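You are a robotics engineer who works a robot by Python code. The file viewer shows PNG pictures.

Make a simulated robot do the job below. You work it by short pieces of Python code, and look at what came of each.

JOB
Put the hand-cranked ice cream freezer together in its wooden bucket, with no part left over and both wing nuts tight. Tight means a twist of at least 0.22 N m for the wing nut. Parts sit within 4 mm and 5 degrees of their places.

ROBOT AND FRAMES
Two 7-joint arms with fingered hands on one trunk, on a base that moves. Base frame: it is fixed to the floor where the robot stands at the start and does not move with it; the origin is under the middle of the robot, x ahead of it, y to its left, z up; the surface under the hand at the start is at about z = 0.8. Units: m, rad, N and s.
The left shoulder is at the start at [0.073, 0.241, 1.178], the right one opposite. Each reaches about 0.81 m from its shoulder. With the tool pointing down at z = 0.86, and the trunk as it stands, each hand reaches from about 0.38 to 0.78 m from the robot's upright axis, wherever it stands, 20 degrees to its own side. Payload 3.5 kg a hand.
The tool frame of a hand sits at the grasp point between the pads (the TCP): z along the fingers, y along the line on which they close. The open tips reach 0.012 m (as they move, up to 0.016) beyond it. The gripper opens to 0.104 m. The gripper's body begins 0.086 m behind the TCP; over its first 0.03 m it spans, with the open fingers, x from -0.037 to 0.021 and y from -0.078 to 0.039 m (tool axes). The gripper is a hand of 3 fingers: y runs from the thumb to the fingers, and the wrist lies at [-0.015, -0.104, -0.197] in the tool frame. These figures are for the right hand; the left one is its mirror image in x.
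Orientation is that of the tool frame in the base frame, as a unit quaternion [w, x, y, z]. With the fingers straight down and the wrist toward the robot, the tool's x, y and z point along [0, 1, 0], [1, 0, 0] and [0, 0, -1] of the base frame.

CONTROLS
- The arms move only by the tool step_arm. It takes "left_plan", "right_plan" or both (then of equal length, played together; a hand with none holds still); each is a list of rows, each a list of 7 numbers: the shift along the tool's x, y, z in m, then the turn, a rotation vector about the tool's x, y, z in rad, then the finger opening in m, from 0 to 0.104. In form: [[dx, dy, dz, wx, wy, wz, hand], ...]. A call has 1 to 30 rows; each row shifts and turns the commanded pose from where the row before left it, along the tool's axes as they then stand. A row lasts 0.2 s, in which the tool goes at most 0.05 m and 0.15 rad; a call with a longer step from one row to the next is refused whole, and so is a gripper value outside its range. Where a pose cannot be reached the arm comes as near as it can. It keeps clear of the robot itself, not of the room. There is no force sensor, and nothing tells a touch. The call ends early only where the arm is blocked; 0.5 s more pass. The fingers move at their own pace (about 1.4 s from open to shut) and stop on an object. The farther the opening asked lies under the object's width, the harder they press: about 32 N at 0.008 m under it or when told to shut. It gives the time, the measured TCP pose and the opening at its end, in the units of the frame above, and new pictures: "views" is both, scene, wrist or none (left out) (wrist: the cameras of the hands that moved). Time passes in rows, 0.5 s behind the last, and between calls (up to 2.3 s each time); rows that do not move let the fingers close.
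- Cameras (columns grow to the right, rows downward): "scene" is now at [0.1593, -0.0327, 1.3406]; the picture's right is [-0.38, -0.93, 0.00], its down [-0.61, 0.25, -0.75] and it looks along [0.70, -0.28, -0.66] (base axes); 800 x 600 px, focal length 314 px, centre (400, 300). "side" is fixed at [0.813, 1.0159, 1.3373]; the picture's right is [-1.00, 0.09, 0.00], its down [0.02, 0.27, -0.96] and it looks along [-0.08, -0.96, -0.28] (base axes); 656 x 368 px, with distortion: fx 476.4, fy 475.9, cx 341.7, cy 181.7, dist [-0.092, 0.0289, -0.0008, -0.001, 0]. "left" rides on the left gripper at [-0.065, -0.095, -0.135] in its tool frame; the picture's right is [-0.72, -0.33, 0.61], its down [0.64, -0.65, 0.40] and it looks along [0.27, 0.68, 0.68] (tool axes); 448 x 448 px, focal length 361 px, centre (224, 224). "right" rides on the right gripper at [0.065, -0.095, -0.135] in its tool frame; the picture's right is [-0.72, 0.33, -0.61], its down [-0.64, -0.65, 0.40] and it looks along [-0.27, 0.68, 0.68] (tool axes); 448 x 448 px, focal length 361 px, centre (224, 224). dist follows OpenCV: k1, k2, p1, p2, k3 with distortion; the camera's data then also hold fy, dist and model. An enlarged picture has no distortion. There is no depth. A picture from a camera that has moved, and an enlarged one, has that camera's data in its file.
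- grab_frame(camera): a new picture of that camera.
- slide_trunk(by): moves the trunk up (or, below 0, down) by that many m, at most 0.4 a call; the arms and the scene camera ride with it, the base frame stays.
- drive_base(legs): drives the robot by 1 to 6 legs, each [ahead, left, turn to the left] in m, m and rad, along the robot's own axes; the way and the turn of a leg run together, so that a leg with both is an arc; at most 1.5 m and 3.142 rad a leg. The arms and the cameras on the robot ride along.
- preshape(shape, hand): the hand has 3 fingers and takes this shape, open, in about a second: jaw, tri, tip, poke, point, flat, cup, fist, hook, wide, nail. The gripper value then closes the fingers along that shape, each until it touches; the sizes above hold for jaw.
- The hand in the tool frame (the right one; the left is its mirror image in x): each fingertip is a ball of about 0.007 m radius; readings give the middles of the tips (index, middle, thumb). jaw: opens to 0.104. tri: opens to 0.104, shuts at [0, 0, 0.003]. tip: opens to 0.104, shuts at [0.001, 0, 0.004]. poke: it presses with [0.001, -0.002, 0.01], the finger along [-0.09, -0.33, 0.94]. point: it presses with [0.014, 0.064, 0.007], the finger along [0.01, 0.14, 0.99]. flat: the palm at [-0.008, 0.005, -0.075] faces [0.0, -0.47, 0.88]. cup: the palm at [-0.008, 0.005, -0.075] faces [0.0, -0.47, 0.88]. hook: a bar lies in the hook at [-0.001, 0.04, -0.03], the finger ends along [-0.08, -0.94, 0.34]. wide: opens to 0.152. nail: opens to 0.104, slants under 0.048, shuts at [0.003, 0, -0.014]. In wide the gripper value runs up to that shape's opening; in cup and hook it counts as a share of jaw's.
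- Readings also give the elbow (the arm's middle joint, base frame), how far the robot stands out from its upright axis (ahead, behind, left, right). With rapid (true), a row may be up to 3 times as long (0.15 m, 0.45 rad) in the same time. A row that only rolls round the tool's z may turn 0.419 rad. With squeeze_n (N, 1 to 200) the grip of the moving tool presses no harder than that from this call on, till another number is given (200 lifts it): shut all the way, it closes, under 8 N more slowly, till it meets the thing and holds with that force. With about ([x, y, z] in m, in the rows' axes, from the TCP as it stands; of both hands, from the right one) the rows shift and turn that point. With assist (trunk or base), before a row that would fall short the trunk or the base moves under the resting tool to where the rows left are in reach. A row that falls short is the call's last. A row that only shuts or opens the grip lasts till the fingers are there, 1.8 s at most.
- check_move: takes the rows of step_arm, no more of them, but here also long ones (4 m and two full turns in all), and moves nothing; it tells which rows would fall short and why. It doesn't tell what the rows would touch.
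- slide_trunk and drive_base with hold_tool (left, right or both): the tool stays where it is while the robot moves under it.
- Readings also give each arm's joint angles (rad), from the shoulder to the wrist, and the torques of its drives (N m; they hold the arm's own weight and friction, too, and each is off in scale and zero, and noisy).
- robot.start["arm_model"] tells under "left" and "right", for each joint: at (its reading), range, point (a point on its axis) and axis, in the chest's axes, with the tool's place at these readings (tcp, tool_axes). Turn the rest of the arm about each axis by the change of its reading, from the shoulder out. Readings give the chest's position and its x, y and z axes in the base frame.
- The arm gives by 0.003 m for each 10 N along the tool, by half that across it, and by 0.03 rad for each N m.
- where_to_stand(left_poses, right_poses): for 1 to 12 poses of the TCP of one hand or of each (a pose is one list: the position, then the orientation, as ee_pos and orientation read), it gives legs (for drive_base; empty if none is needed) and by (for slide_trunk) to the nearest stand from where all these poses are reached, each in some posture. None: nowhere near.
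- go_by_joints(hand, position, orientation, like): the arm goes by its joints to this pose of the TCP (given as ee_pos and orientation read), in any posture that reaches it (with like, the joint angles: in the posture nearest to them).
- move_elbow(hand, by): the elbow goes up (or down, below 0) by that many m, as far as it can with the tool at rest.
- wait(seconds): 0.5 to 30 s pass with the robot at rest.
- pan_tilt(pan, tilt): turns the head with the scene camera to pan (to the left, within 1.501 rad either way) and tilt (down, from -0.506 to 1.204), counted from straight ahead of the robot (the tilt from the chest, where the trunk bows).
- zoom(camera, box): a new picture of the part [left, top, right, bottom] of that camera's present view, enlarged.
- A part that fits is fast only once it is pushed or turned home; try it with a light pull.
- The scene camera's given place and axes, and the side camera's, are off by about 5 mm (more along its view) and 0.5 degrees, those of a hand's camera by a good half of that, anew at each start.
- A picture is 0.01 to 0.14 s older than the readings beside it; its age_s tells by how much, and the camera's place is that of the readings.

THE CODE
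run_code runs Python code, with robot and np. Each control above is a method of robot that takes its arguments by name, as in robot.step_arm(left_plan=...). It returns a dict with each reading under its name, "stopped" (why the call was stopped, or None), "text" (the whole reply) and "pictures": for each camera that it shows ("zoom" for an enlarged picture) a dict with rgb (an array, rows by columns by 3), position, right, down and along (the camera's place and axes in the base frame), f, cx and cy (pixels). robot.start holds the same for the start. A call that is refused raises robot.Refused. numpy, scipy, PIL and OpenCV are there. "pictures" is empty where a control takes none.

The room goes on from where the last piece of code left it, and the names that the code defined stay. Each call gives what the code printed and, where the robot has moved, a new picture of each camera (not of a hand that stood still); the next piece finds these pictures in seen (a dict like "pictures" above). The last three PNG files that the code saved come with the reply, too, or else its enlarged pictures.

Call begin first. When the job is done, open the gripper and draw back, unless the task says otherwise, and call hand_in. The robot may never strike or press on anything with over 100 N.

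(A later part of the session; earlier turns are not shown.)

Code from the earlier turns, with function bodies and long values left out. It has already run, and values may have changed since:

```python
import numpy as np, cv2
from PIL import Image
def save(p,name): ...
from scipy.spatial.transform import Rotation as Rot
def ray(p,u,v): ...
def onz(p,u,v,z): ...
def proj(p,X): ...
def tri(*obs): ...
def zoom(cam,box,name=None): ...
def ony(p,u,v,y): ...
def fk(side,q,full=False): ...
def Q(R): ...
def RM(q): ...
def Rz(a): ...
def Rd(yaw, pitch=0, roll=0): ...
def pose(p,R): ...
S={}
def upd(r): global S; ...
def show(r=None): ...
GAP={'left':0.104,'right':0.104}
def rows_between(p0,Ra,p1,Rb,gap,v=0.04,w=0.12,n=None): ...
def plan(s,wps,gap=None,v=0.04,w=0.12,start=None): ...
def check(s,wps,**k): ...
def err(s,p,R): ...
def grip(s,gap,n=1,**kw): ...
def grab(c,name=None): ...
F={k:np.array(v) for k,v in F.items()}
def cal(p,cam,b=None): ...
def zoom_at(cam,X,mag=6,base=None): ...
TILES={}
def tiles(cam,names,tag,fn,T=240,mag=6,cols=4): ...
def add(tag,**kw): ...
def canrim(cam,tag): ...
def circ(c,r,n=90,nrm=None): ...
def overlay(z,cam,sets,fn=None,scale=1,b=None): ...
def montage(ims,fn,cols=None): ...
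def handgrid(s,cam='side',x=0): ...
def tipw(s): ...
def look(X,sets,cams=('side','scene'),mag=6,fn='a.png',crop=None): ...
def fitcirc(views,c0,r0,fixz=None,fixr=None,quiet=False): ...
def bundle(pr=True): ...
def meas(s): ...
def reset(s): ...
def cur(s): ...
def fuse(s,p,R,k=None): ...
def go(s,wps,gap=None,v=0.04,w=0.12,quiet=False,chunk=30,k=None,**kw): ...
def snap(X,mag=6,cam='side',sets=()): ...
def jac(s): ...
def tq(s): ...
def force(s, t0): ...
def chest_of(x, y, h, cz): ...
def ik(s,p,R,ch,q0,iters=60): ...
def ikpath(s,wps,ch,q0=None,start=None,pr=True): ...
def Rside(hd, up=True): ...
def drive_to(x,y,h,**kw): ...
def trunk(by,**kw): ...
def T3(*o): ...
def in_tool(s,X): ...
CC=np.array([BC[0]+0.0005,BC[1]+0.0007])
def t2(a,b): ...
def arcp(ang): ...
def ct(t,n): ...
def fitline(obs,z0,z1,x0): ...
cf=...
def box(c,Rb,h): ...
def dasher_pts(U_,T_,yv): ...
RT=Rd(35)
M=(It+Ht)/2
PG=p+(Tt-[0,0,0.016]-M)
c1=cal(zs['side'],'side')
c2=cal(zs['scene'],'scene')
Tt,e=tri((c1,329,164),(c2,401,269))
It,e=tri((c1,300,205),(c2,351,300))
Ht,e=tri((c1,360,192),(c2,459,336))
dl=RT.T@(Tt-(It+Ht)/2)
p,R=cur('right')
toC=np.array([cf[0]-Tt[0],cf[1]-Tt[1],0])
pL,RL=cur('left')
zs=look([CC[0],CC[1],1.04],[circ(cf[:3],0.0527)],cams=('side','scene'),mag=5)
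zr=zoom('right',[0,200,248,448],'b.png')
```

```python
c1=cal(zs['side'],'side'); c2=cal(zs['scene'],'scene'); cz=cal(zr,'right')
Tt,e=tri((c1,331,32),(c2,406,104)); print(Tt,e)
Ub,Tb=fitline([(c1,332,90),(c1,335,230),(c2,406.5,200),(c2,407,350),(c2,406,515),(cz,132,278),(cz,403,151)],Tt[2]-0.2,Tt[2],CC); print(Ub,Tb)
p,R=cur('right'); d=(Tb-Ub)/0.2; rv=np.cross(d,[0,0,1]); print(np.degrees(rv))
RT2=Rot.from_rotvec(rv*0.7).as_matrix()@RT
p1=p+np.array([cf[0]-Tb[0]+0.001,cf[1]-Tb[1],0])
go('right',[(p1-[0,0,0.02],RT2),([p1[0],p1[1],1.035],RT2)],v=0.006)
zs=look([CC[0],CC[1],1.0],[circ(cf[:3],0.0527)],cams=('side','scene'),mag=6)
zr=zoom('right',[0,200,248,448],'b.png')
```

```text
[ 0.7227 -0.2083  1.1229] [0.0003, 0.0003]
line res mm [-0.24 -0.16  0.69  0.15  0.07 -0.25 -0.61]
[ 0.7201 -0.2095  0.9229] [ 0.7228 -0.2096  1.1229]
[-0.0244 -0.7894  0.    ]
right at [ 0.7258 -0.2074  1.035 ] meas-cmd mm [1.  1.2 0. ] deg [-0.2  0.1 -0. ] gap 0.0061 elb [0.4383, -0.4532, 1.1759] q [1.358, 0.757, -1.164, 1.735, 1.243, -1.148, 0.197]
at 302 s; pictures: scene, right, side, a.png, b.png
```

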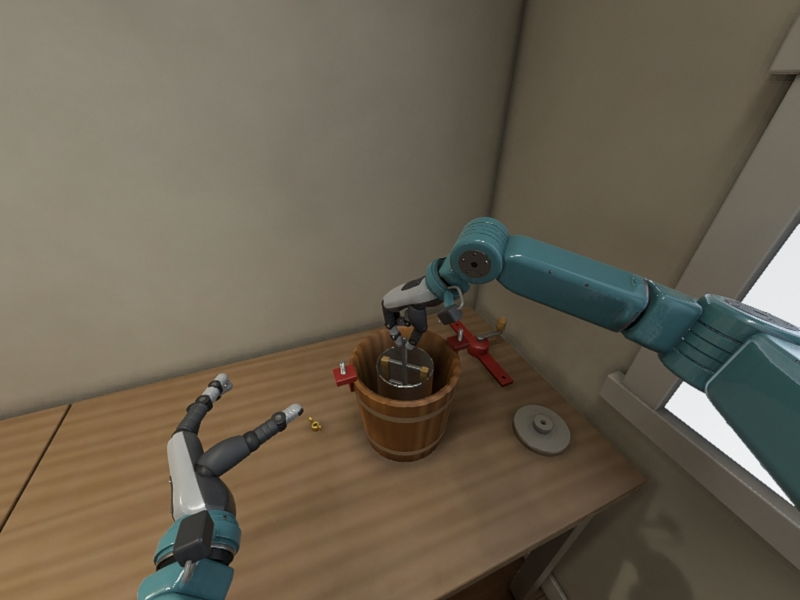

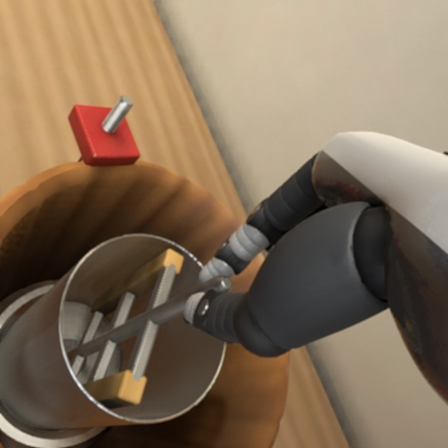

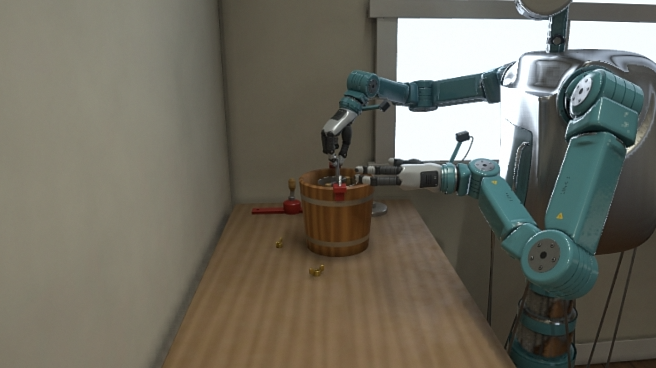

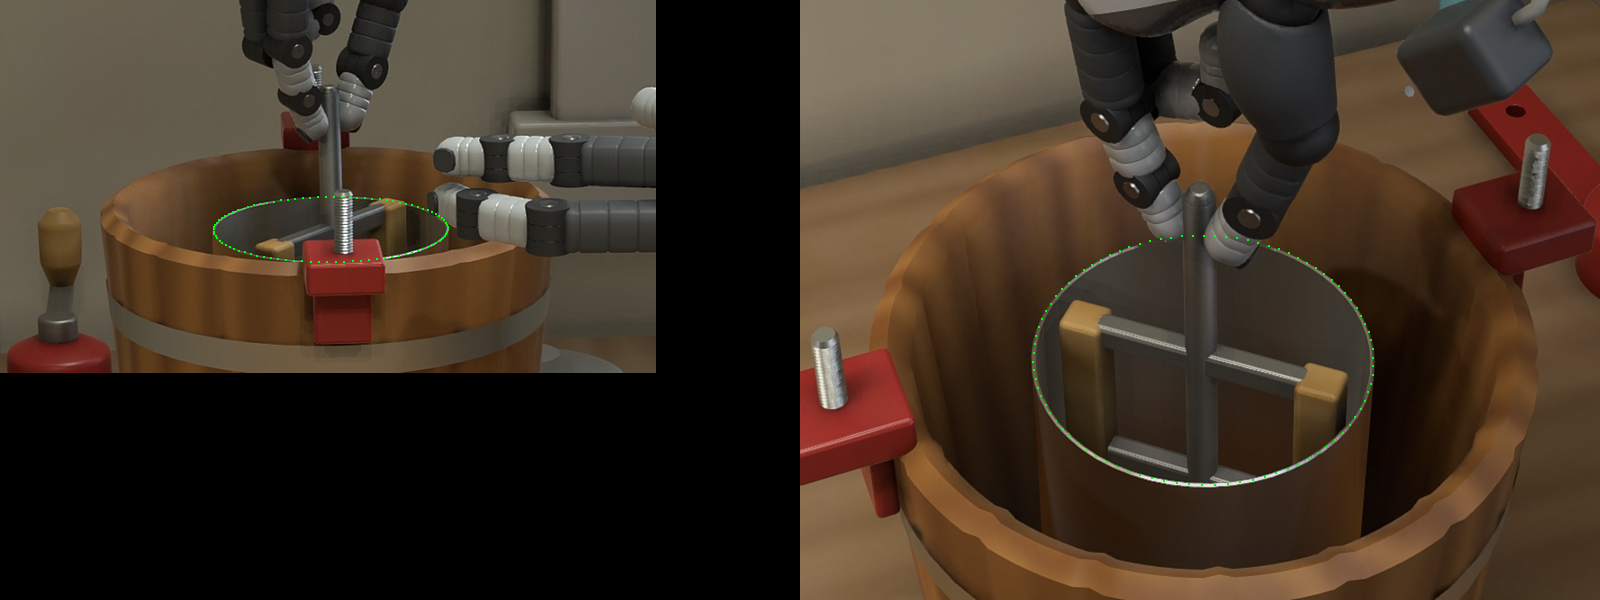

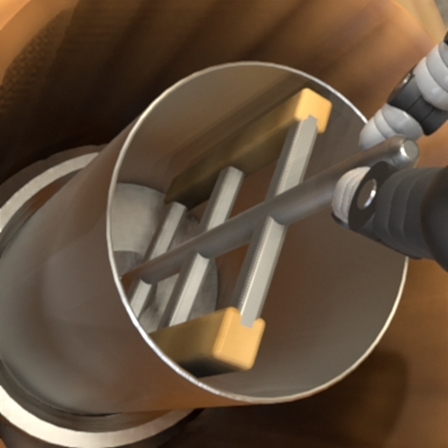

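```python
p,R=cur('right')
go('right',[([p[0],p[1],1.022],RT2)],v=0.003,quiet=True,k=0); t0=tq('right'); ims=[]
for z in (1.018,1.015,1.012,1.010,1.008,1.006):
    go('right',[([p[0],p[1],z],RT2)],v=0.002,quiet=True,k=0); f=force('right',t0); print(z,S['right_ee_pos'],f,S['right_finger_gap'])
    zz=zoom('side',[310,145,365,195]); ims.append(Image.fromarray(zz['rgb'].astype(np.uint8)).crop((200,0,460,373)))
    if f[2]>4: break
montage(ims,'a.png')
zr=zoom('right',[0,200,248,448],'b.png')
```

```text
1.018 [0.7271, -0.2084, 1.0174] [ 0.2985  0.506  -0.2757] 0.0061
1.015 [0.7275, -0.2083, 1.0171] [ 0.0645  0.0467 -0.0783] 0.0061
1.012 [0.7284, -0.2081, 1.012] [ 0.537   0.4884 -0.41  ] 0.0061
1.01 [0.7273, -0.2065, 1.0105] [ 1.4859  0.9153 -1.4826] 0.0061
1.008 [0.7265, -0.2079, 1.0082] [0.6667 0.6323 0.3968] 0.0061
1.006 [0.7277, -0.2079, 1.0064] [0.5104 0.2823 4.2832] 0.0062
at 308 s; pictures: scene, right, side, a.png, b.png
```

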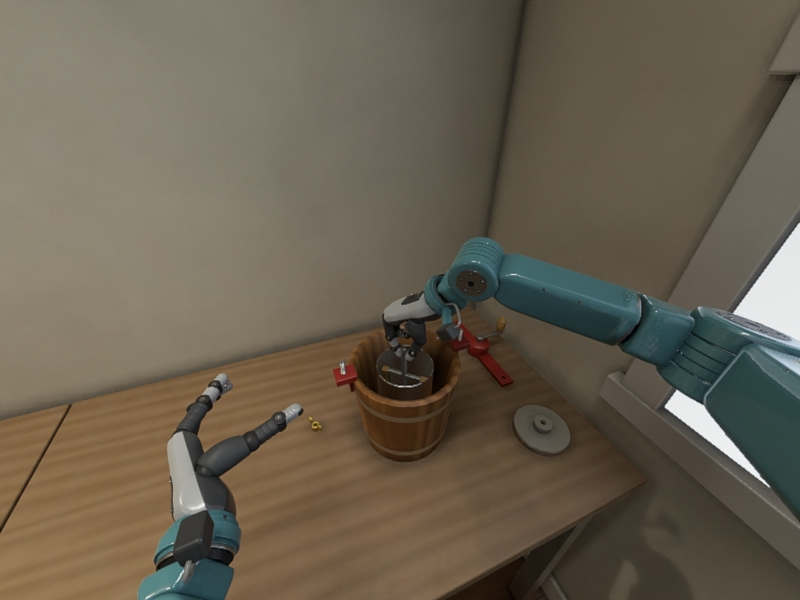

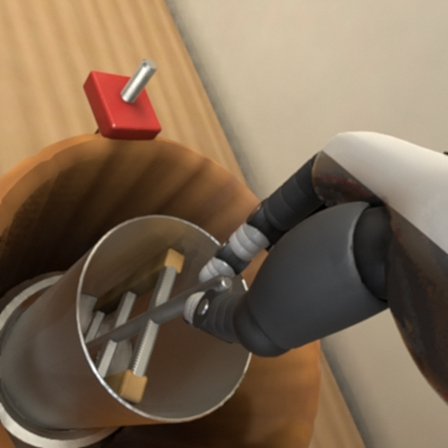

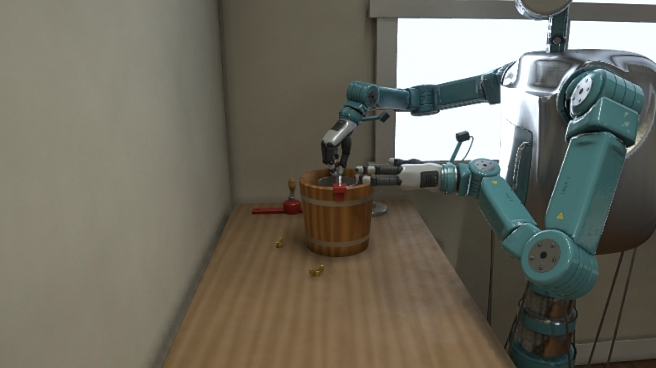

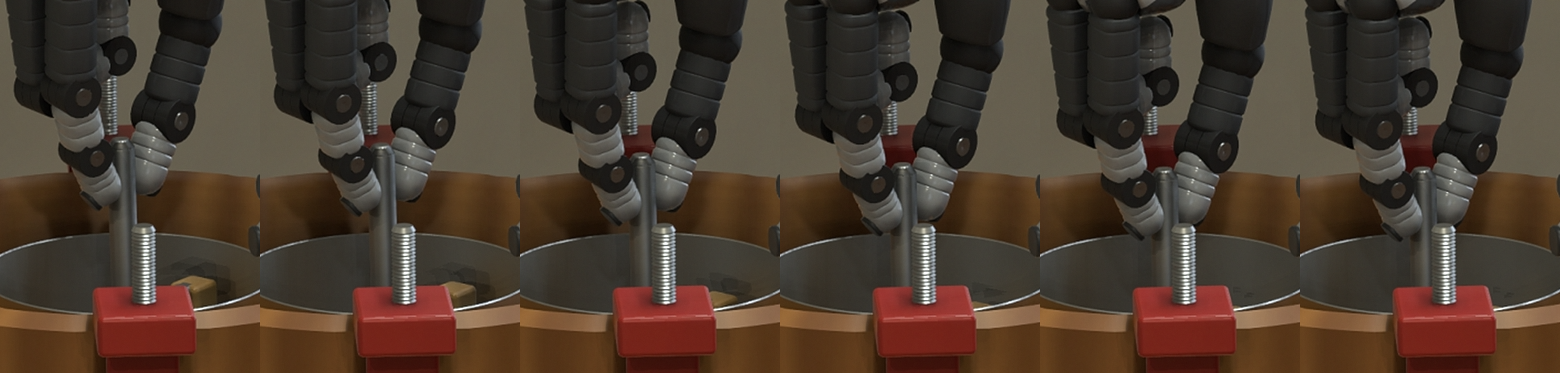

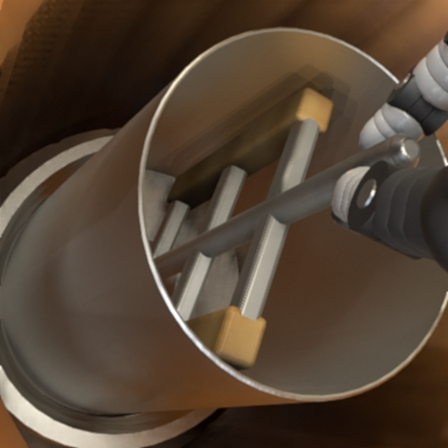

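```python
p,R=cur('right')
go('right',[([p[0]-0.0018,p[1],1.0072],RT2)],v=0.002,quiet=True,k=0)
grip('right',0.014,n=2); grip('right',0.04,n=2)
go('right',[([p[0],p[1],1.06],RT2),([0.715,-0.22,1.12],Rd(25))],v=0.015)
upd(robot.wait(seconds=1))
zs=look([CC[0],CC[1],1.0],[circ(cf[:3],0.0527)],cams=('side','scene'),mag=6)
zr=zoom('right',[0,220,228,448]); overlay(zr,'right',[circ(cf[:3],0.0527)],'b.png',scale=2)
```

```text
right gap 0.0142 tips [[-0.0001, 0.0142, 0.0036], [-0.0083, -0.0029, -0.05], [-0.0001, -0.015, 0.0026]] pos [0.7261, -0.2076, 1.0062]
right gap 0.0386 tips [[0.0, 0.0265, 0.0038], [-0.0098, -0.0028, -0.0473], [-0.0005, -0.0275, 0.0033]] pos [0.7261, -0.2075, 1.0063]
right at [ 0.7152 -0.2198  1.1205] meas-cmd mm [0.8 1.  2.3] deg [ 0.1 -0.2  0.2] gap 0.0386 elb [0.4387, -0.4575, 1.2184] q [1.511, 0.777, -1.103, 1.798, 1.272, -1.347, 0.417]
at 315 s; pictures: scene, right, side, a.png, b.png
```

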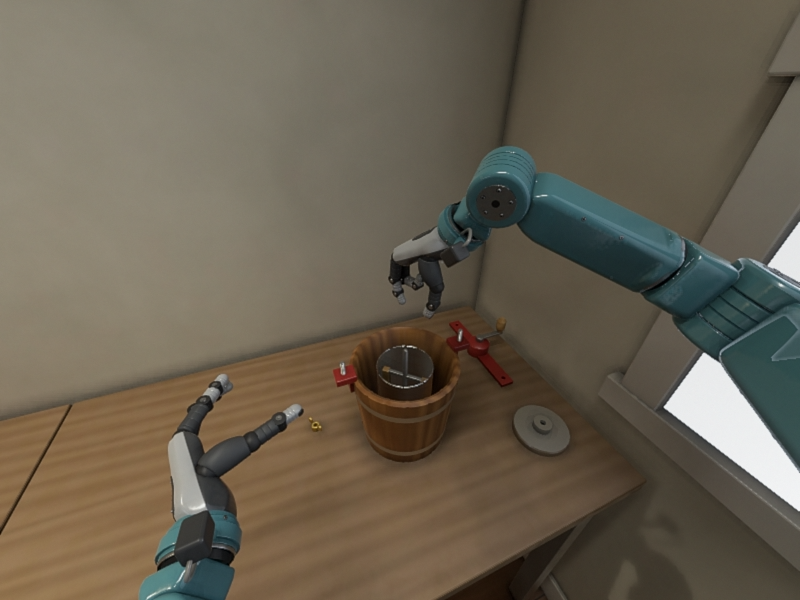

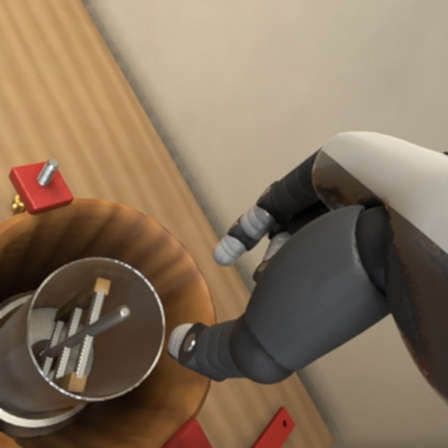

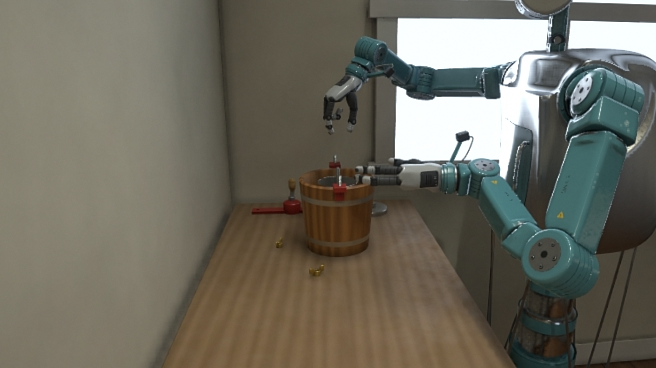

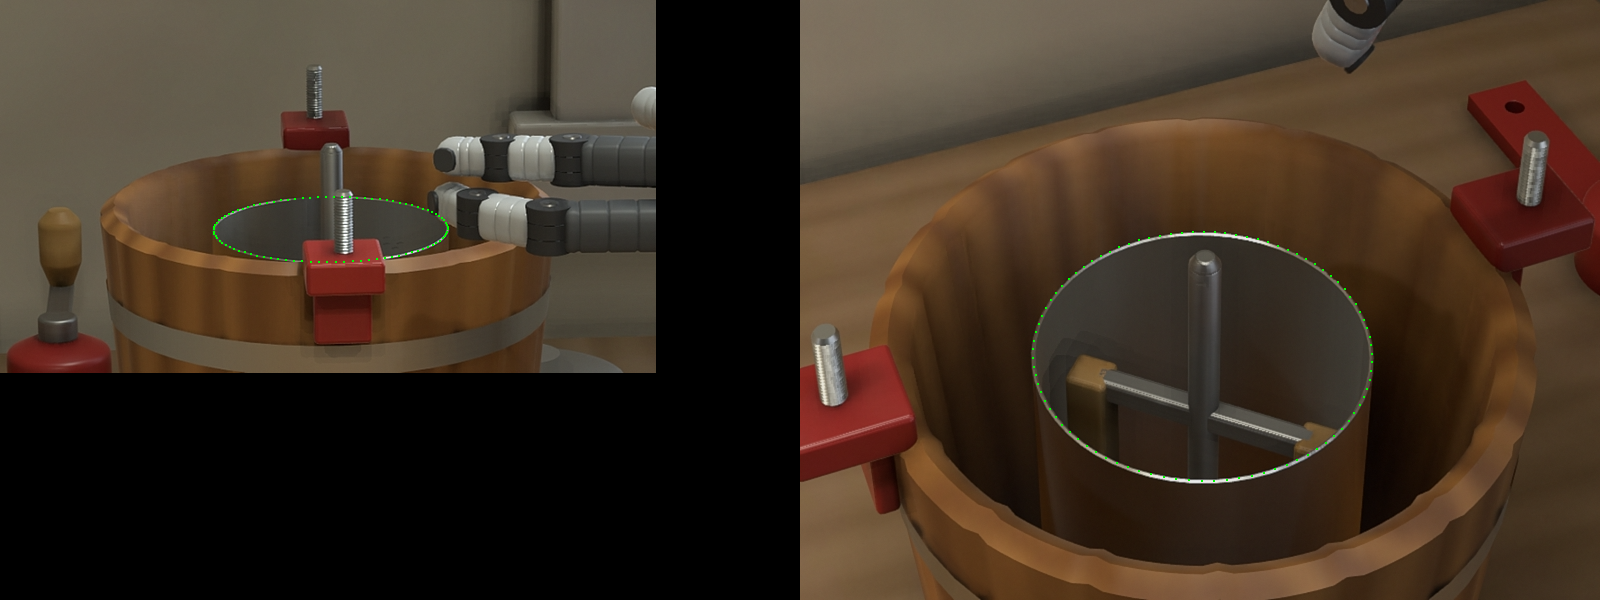

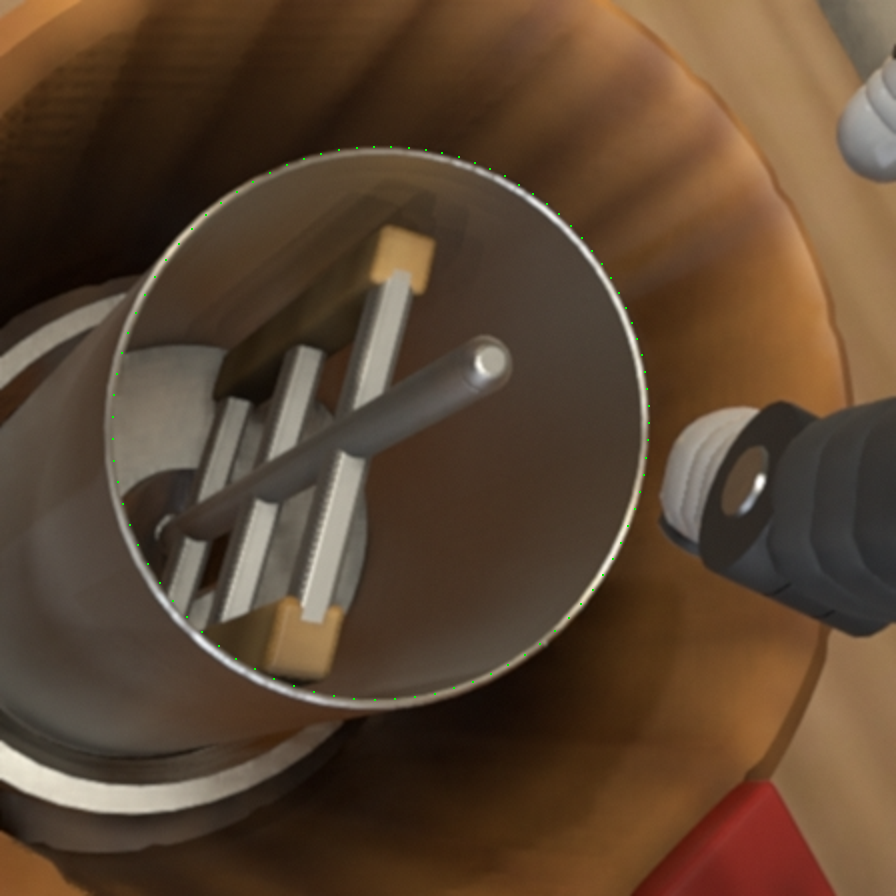

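```python
c1=cal(zs['side'],'side'); c2=cal(zs['scene'],'scene'); cz=cal(zr,'right')
ST,e=tri((c1,332,146),(c2,405,258),(cz,489/2,361/2)); print('shaft top',ST,e)
go('left',[([0.66,0.2,1.1],Rd(-25,5))],v=0.03,w=0.1)
drive_to(0.12,0.04,0.1); show()
upd(robot.pan_tilt(pan=-0.7,tilt=0.75))
upd(robot.preshape(shape='jaw',hand='right')); GAP['right']=0.104
RL_=Rd(-35); L=F['L']
wps=[([0.6,-0.33,1.12],RL_),([L[0],L[1],1.0],RL_),([L[0],L[1],0.829],RL_),([L[0],L[1],1.09],RL_),([CC[0],CC[1],1.09],RL_),([CC[0],CC[1],0.99],RL_)]
check('right',wps); ch=(np.array(S['chest position']),np.array(S['chest axes']).T); ikpath('right',wps,ch)
```

```text
shaft top [ 0.7214 -0.2077  1.0188] [0.0004, 0.0004, 0.0008]
  (pose reset)
left at [0.6612 0.0621 1.085 ] meas-cmd mm [   1.2 -137.9  -15. ] deg [-75.4 -10.   40.9] gap 0.1037 elb [0.4232, 0.4368, 1.0597] q [0.604, 0.867, -1.119, 2.506, -0.534, -1.248, 2.569]
drive took 2.0
left [0.5558 0.1952 1.083 ] [ 0.586  0.343  0.716 -0.165] gap 0.1037 q [ 0.602  0.867 -1.119  2.506 -0.538 -1.25   2.571] elb [0.2439, 0.508, 1.059]
right [ 0.671  -0.0681  1.1204] [0.    0.444 0.896 0.002] gap 0.0386 q [ 1.511  0.777 -1.103  1.798  1.272 -1.347  0.417] elb [0.4498, -0.3624, 1.2193]
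base [0.1231, 0.0429, 0.098] out [0.583, 0.24, 0.524, 0.508] chest [0.1558, 0.0444, 1.2427] [0.9901, 0.0993, -0.099] t 318.0
every row is in reach
right fingertips at the last pose, as now bent (base frame): [[0.773, -0.235, 0.988], [0.762, -0.248, 0.986], [0.675, -0.173, 0.989]]
right [ 0.6  -0.33  1.12] err 0.0 0.0 q [ 1.47  1.37 -1.07  2.15  1.05 -1.74  1.35] elb [ 0.315 -0.471  1.239] min y -0.471
right [ 0.5913 -0.4639  1.    ] err 0.0001 0.0001 q [ 1.2   1.67 -1.29  1.94  0.93 -1.08  1.21] elb [ 0.233 -0.492  1.25 ] min y -0.492
right [ 0.5913 -0.4639  0.829 ] err 0.0 0.0 q [ 0.97  1.43 -1.54  1.68  0.53 -0.75  1.61] elb [ 0.284 -0.479  1.197] min y -0.491
right [ 0.5913 -0.4639  1.09  ] err 0.0001 0.0001 q [ 1.36  1.67 -1.13  1.94  1.1  -1.33  1.03] elb [ 0.23  -0.492  1.256] min y -0.493
right [ 0.7242 -0.2072  1.09  ] err 0.0001 0.0001 q [ 1.49  0.78 -1.17  1.66  0.8  -1.79  1.39] elb [ 0.45  -0.36   1.212] min y -0.488
right [ 0.7242 -0.2072  0.99  ] err 0.0001 0.0001 q [ 1.32  0.79 -1.25  1.66  0.68 -1.61  1.49] elb [ 0.439 -0.363  1.171] min y -0.363
at 320 s; pictures: scene, right, left, side
```

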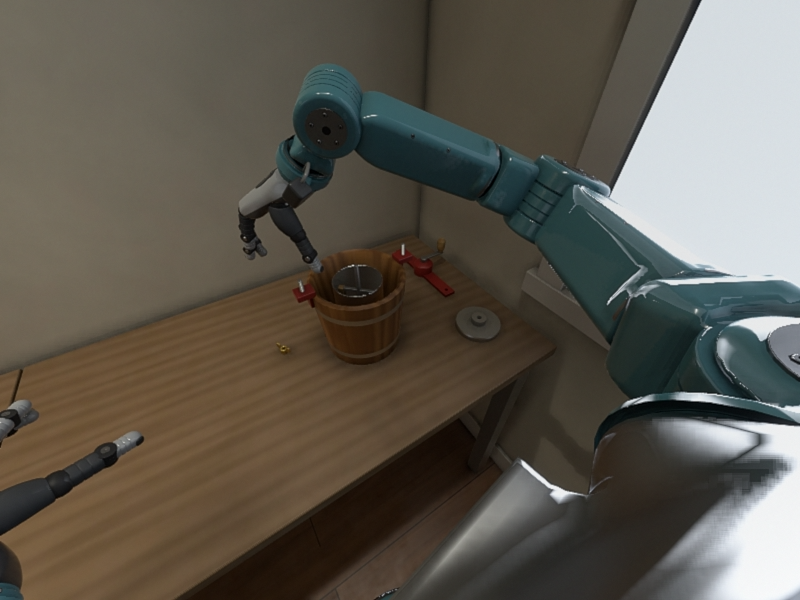

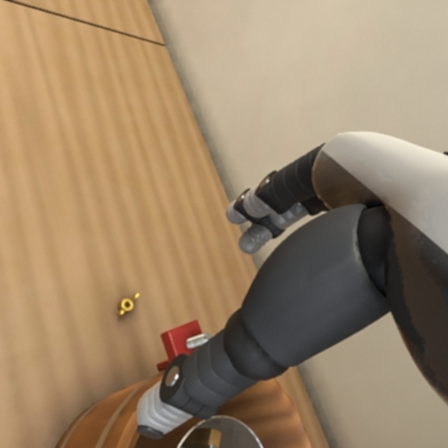

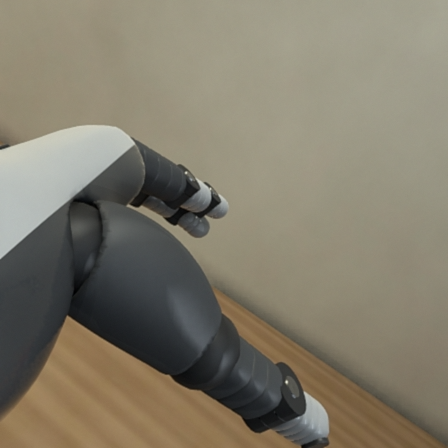

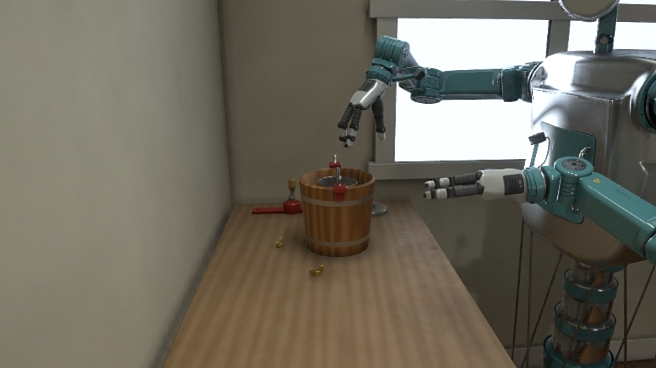

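```python
go('left',[([0.66,0.25,1.1],cur('left')[1]),([0.66,0.32,1.12],Rd(-15,5))],v=0.03,w=0.1)
go('right',[([0.62,-0.3,1.12],RL_),([L[0]-0.02,L[1]+0.0,1.05],RL_),([L[0]-0.025,L[1]+0.005,0.93],RL_)],v=0.03,chunk=4,gap=0.104)
tiles('right',['L'],'r5','a.png',T=440,mag=2.5,cols=1); tiles('scene',['L','A','B'],'s3','b.png',T=360,mag=6,cols=3); tiles('side',['L'],'d3','c.png',T=360,mag=6,cols=1)
```

```text
left at [0.6605 0.3198 1.1208] meas-cmd mm [ 1.  -0.3  1.7] deg [-0.2  0.   0.1] gap 0.1037 elb [0.3272, 0.5334, 1.2622] q [1.752, 0.944, -1.463, 1.784, 1.295, -1.086, 0.553]
right at [ 0.5654 -0.4606  0.9311] meas-cmd mm [-1.7 -3.4  2.1] deg [-0.1 -0.1  0. ] gap 0.1022 elb [0.2315, -0.4939, 1.2468] q [1.077, 1.679, -1.408, 1.981, 0.742, -0.927, 1.414]
at 333 s; pictures: scene, right, left, side, a.png, b.png, c.png
```

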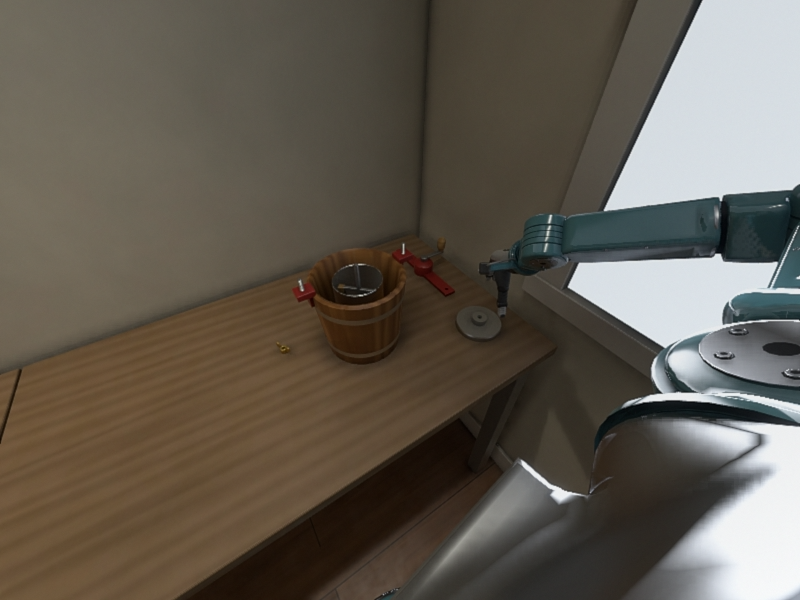

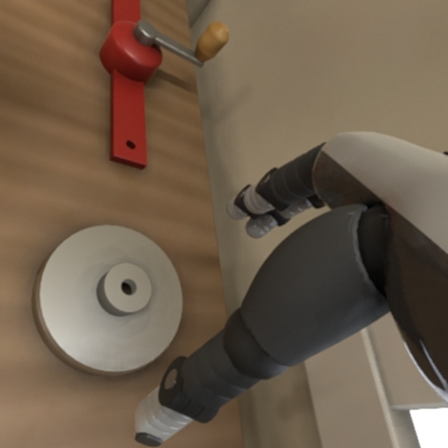

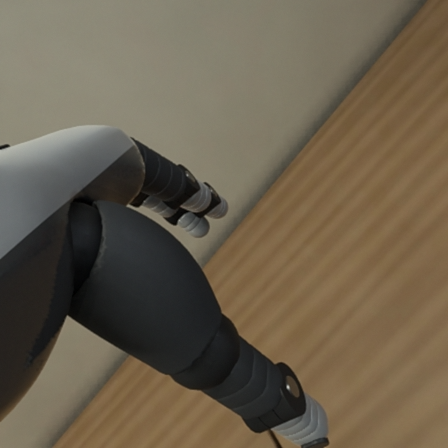

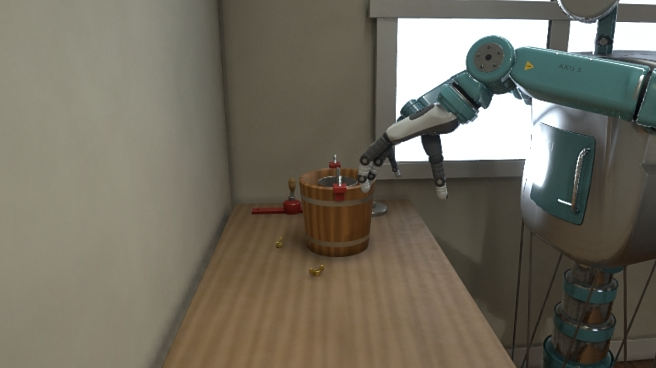

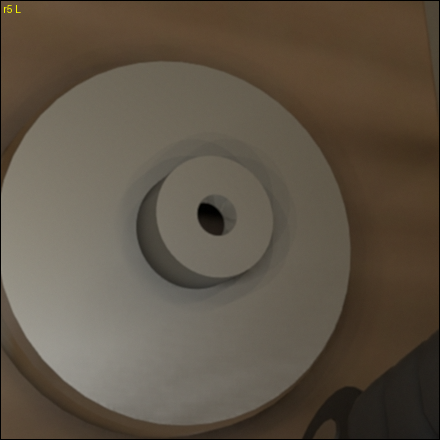

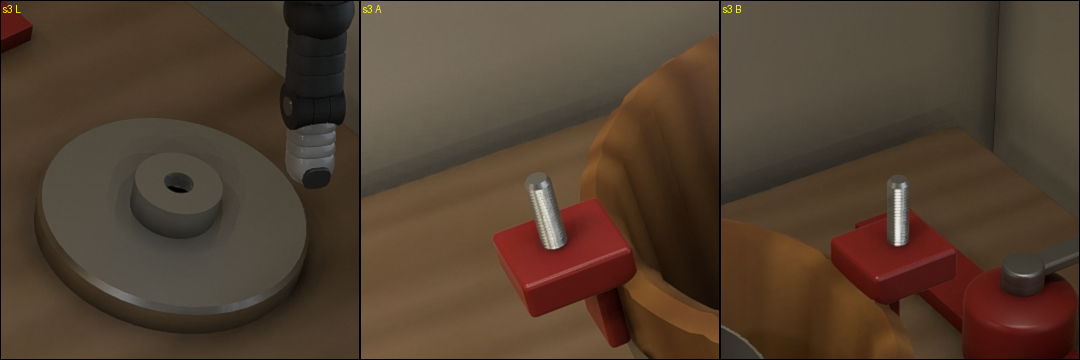

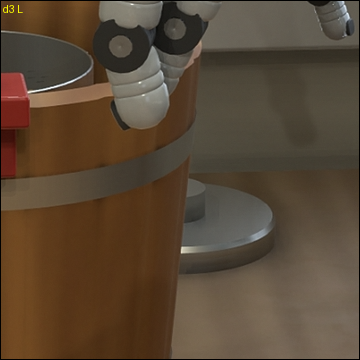

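```python
tr,ts,td=TILES[('r5','L')],TILES[('s3','L')],TILES[('d3','L')]
kf=fitcirc([(tr,'right',[(156,213),(273,222),(213,156),(218,278)]),(ts,'scene',[(135,177),(223,189),(174,153),(183,212)]),(td,'side',[(206,187)])],L,0.0184)
df=fitcirc([(tr,'right',[(165,61),(350,255),(187,425),(0,240)]),(ts,'scene',[(42,190),(145,118),(306,225),(195,307)]),(td,'side',[(272,218),(200,183)])],L-[0,0,0.016],0.055)
hf=fitcirc([(tr,'right',[(197,215),(237,215),(217,194),(217,236)])],L,0.006,fixz=kf[2])
kb=fitcirc([(tr,'right',[(136,226),(198,289),(152,268)])],L-[0,0,0.016],0.0184,fixr=kf[3])
bf=fitcirc([(ts,'scene',[(35,215),(195,334),(310,245),(90,305)]),(td,'side',[(274,238),(185,274)])],L-[0,0,0.03],0.056,fixz=0.80)
print(T3(('r5','L',217,215),('s3','L',179,182)))
LK=kf[:3].copy()
PG=LK+RL_@np.array([0.0015,0,0]); PG[2]=df[2]+0.0125
go('right',[([PG[0],PG[1],0.87],RL_)],v=0.02,gap=0.065)
go('right',[([PG[0],PG[1],0.845],RL_)],v=0.01)
zs=look(LK,[circ(LK,kf[3]),tipw('right')],cams=('side','scene'))
overlay(grab('right'),'right',[circ(LK,kf[3]),tipw('right')],'b.png',scale=2)
```

```text
circle [ 0.5929 -0.4641  0.833   0.0177] rms px 1.29
circle [ 0.5942 -0.4663  0.8147  0.0547] rms px 1.26
circle [ 0.5933 -0.464   0.833   0.0061] rms px 0.08
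circle [ 0.5931 -0.4635  0.8195  0.0177] rms px 0.0
circle [ 0.5942 -0.469   0.8     0.0582] rms px 1.61
(array([ 0.593 , -0.4647,  0.8322]), [0.0006, 0.0006])
right at [ 0.5932 -0.4629  0.8703] meas-cmd mm [-1.4 -0.1  0.9] deg [-0.2  0.2  0. ] gap 0.0669 elb [0.2692, -0.4856, 1.2127] q [1.004, 1.508, -1.456, 1.782, 0.63, -0.838, 1.497]
right at [ 0.5934 -0.4629  0.8452] meas-cmd mm [-1.3  0.1  0.7] deg [-0.2  0.  -0.1] gap 0.067 elb [0.2806, -0.4813, 1.2034] q [1.075, 1.454, -1.602, 1.717, 0.567, -0.787, 1.576]
at 335 s; pictures: scene, right, side, a.png, b.png
```

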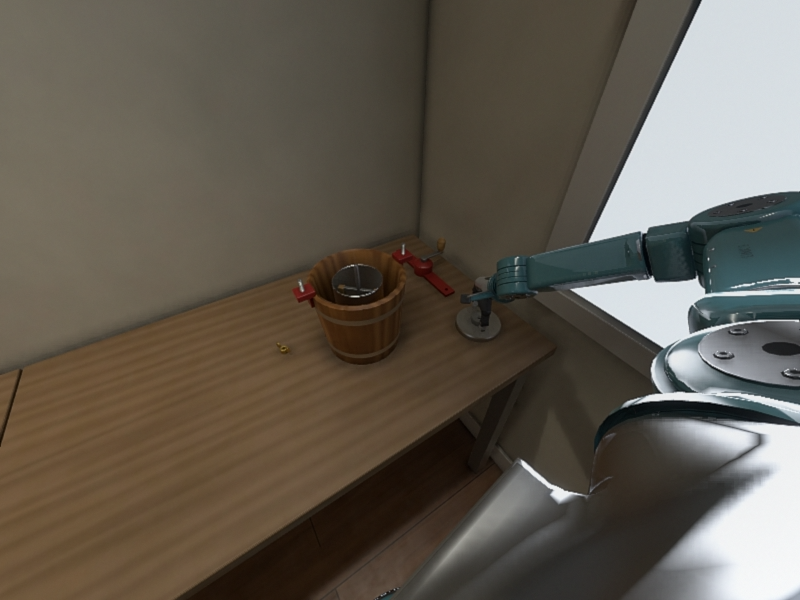

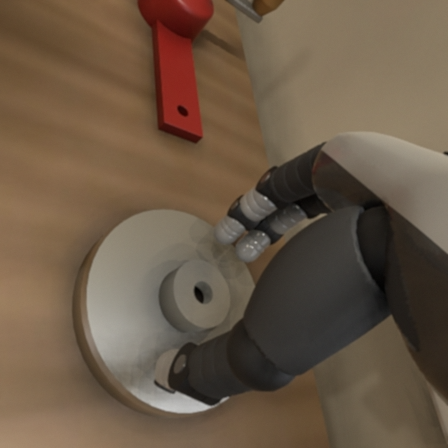

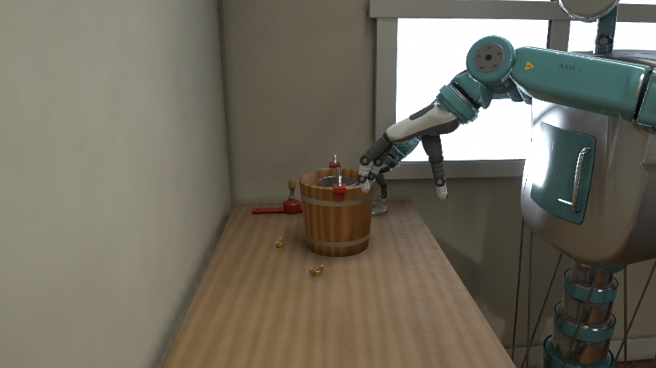

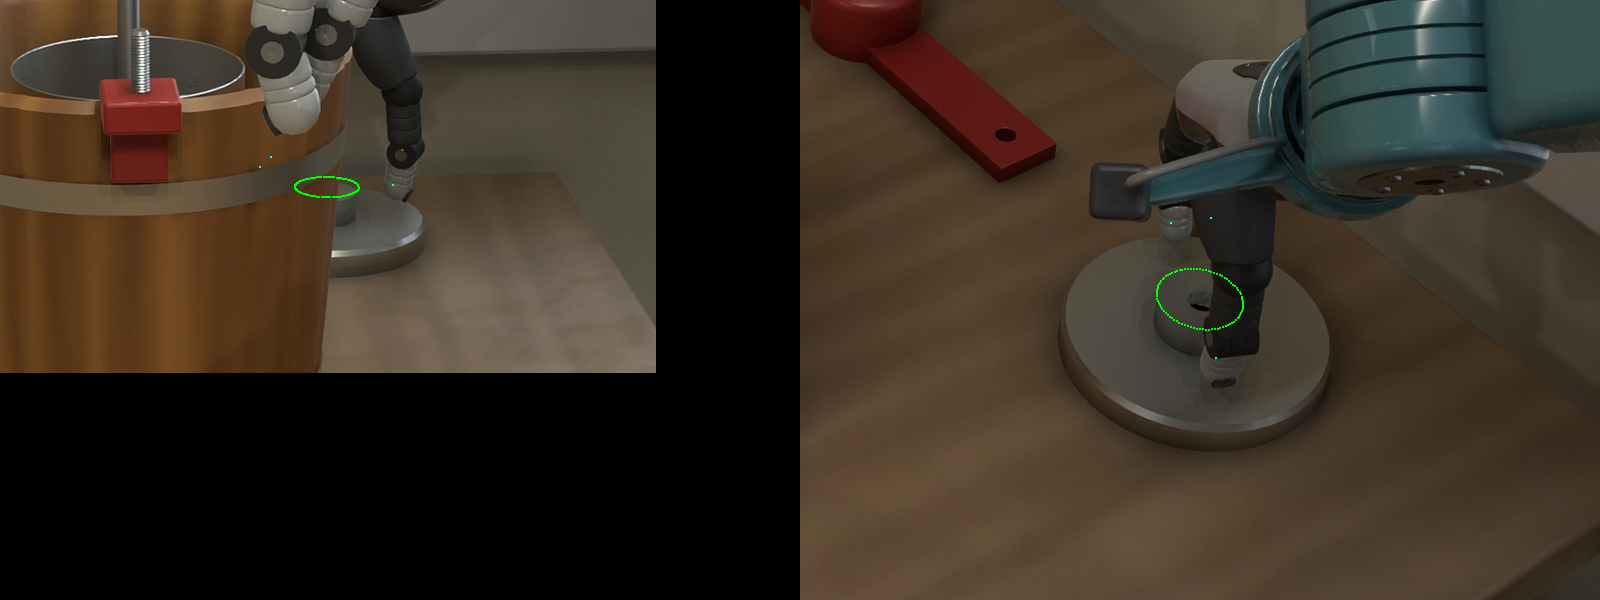

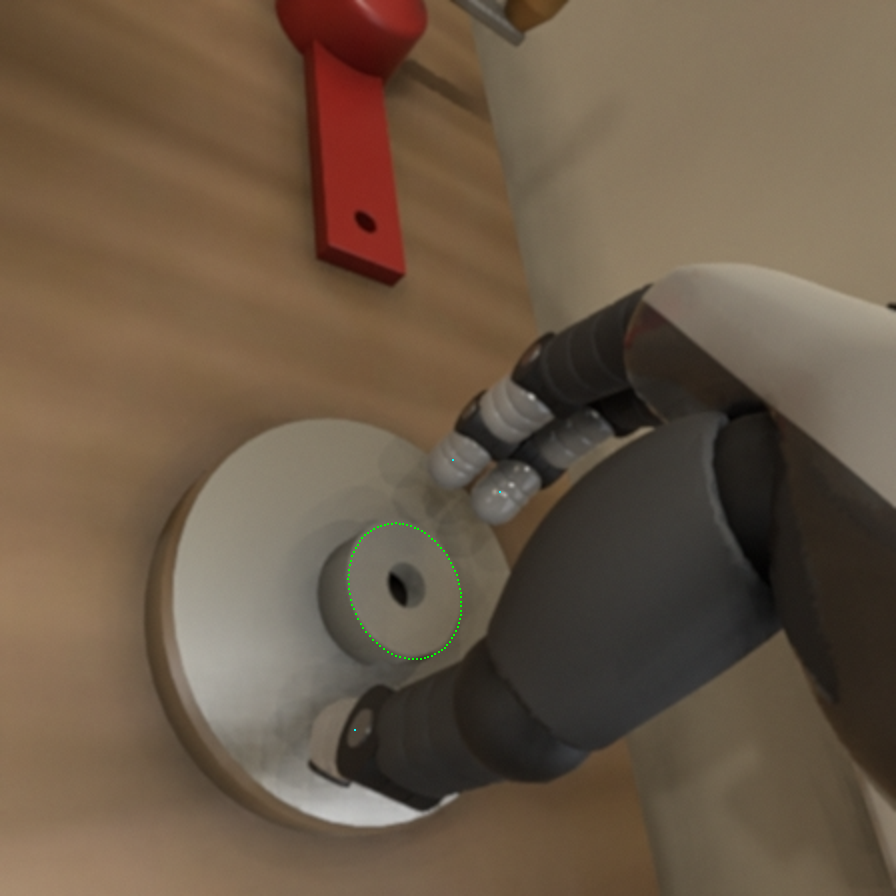

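```python
go('right',[([PG[0],PG[1],0.836],RL_)],v=0.004,gap=0.055,quiet=True); t0=tq('right')
for z in (0.833,0.8305):
    go('right',[([PG[0],PG[1],z],RL_)],v=0.003,quiet=True,k=0); f=force('right',t0); print(z,S['right_ee_pos'],f)
    if f[2]>3.5: break
grip('right',0.0,n=4,squeeze_n=18)
ims=[overlay(zoom('right',[60,190,290,420]),'right',[])]
go('right',[([PG[0],PG[1],0.852],RL_)],v=0.005); print(S['right_fingertips'])
ims.append(overlay(zoom('right',[60,190,290,420]),'right',[])); montage(ims,'a.png')
zs=look(LK+[0,0,0.02],[],cams=('side','scene'),fn='b.png')
```

```text
0.833 [0.5943, -0.4604, 0.831] [-0.6515 -0.002   1.2052]
0.8305 [0.5935, -0.4608, 0.8305] [-2.4379  0.5739  3.9693]
right gap 0.0275 tips [[0.0066, 0.0181, 0.0034], [-0.0113, 0.0215, 0.0027], [-0.0009, -0.0214, 0.0034]] pos [0.5934, -0.461, 0.8301]
right at [ 0.5938 -0.4628  0.8517] meas-cmd mm [ 0.2  0.3 -1.5] deg [ 0.2 -0.2  0. ] gap 0.0272 elb [0.2804, -0.4846, 1.2065] q [1.072, 1.464, -1.583, 1.73, 0.583, -0.791, 1.562]
[[0.0066, 0.0178, 0.004], [-0.0113, 0.0215, 0.0027], [0.0017, -0.0209, 0.0028]]
at 341 s; pictures: scene, right, side, a.png, b.png
```

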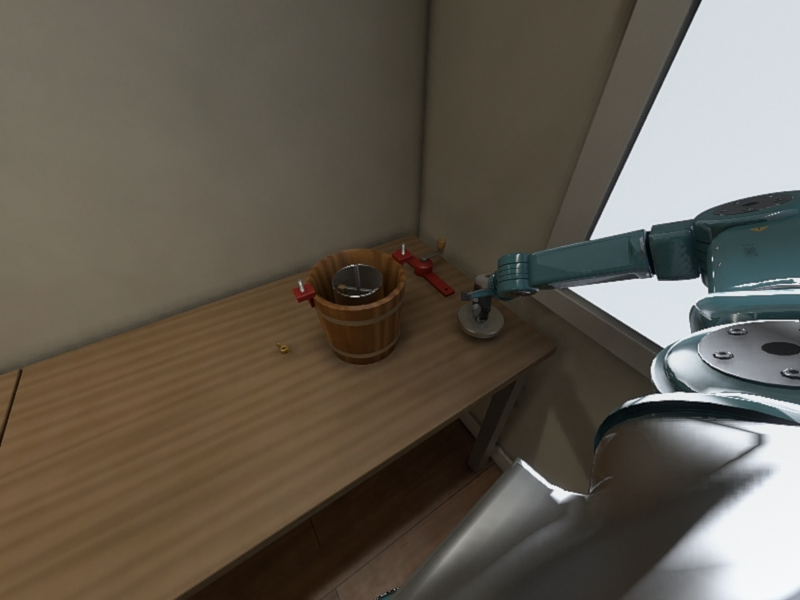

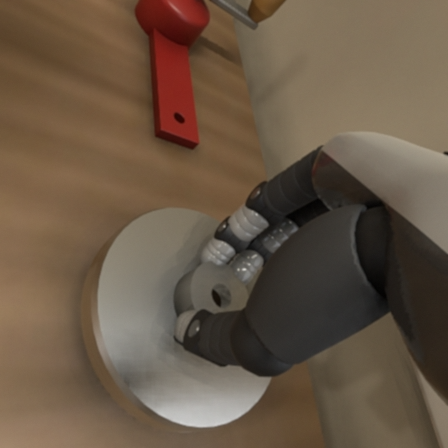

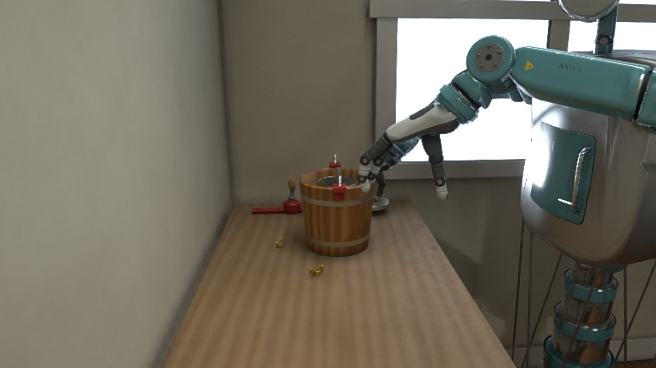

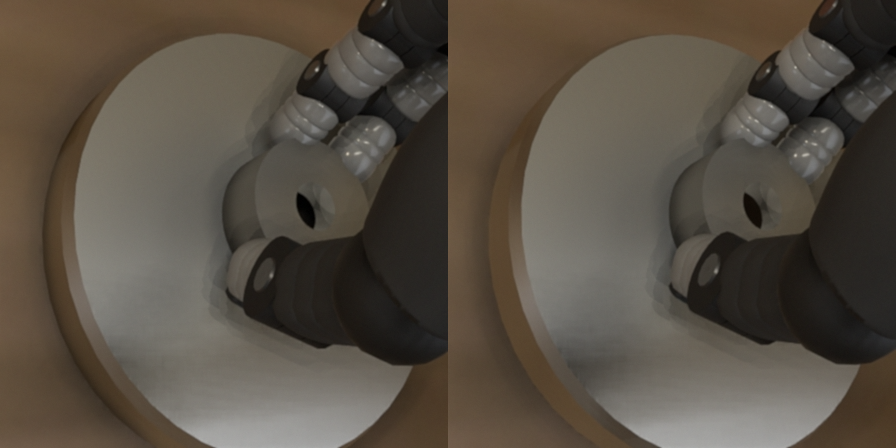

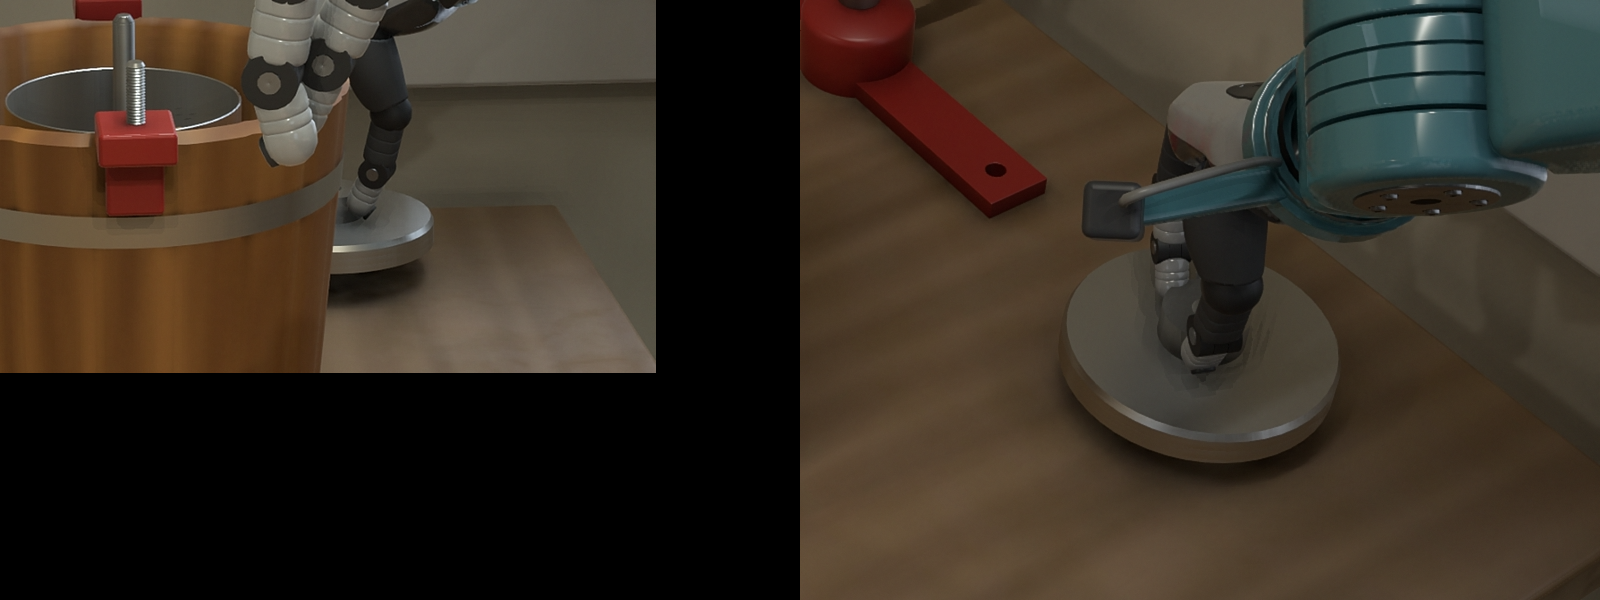

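```python
RT=Rd(25)
go('right',[([PG[0],PG[1],1.10],RL_)],v=0.025,chunk=5)
go('right',[([0.68,-0.28,1.10],Rd(-5)),([ST[0]+0.002,ST[1],1.10],RT)],v=0.025,w=0.08,chunk=5)
go('right',[([ST[0]+0.002,ST[1],1.065],RT)],v=0.012)
upd(robot.pan_tilt(pan=-0.55,tilt=0.6))
X=np.array([ST[0],ST[1],1.03])
zsd=zoom_at('side',X,mag=6); zsc=zoom_at('scene',X,mag=6); zr=zoom('right',[60,190,290,420],'c.png')
Image.fromarray(zsd['rgb'].astype(np.uint8)).resize((1312,746),Image.BICUBIC).save('a.png'); save(zsc,'b.png')
```

```text
right at [ 0.5938 -0.4626  1.1   ] meas-cmd mm [0.2 1.6 0.1] deg [ 0.4 -0.2  0. ] gap 0.0271 elb [0.2345, -0.4948, 1.2533] q [1.368, 1.656, -1.1, 1.934, 1.114, -1.361, 1.021]
right at [ 0.723  -0.2077  1.1001] meas-cmd mm [-2.2  0.1  0.3] deg [ 0.1 -0.1 -0.1] gap 0.027 elb [0.4091, -0.4126, 1.2247] q [1.473, 0.998, -1.122, 1.614, 1.321, -1.229, 0.248]
right at [ 0.7232 -0.2075  1.0646] meas-cmd mm [-0.9  1.2 -1.9] deg [ 0.2  0.  -0.1] gap 0.0269 elb [0.404, -0.4138, 1.2073] q [1.398, 1.002, -1.136, 1.62, 1.279, -1.15, 0.257]
at 351 s; pictures: scene, right, side, c.png, a.png, b.png
```

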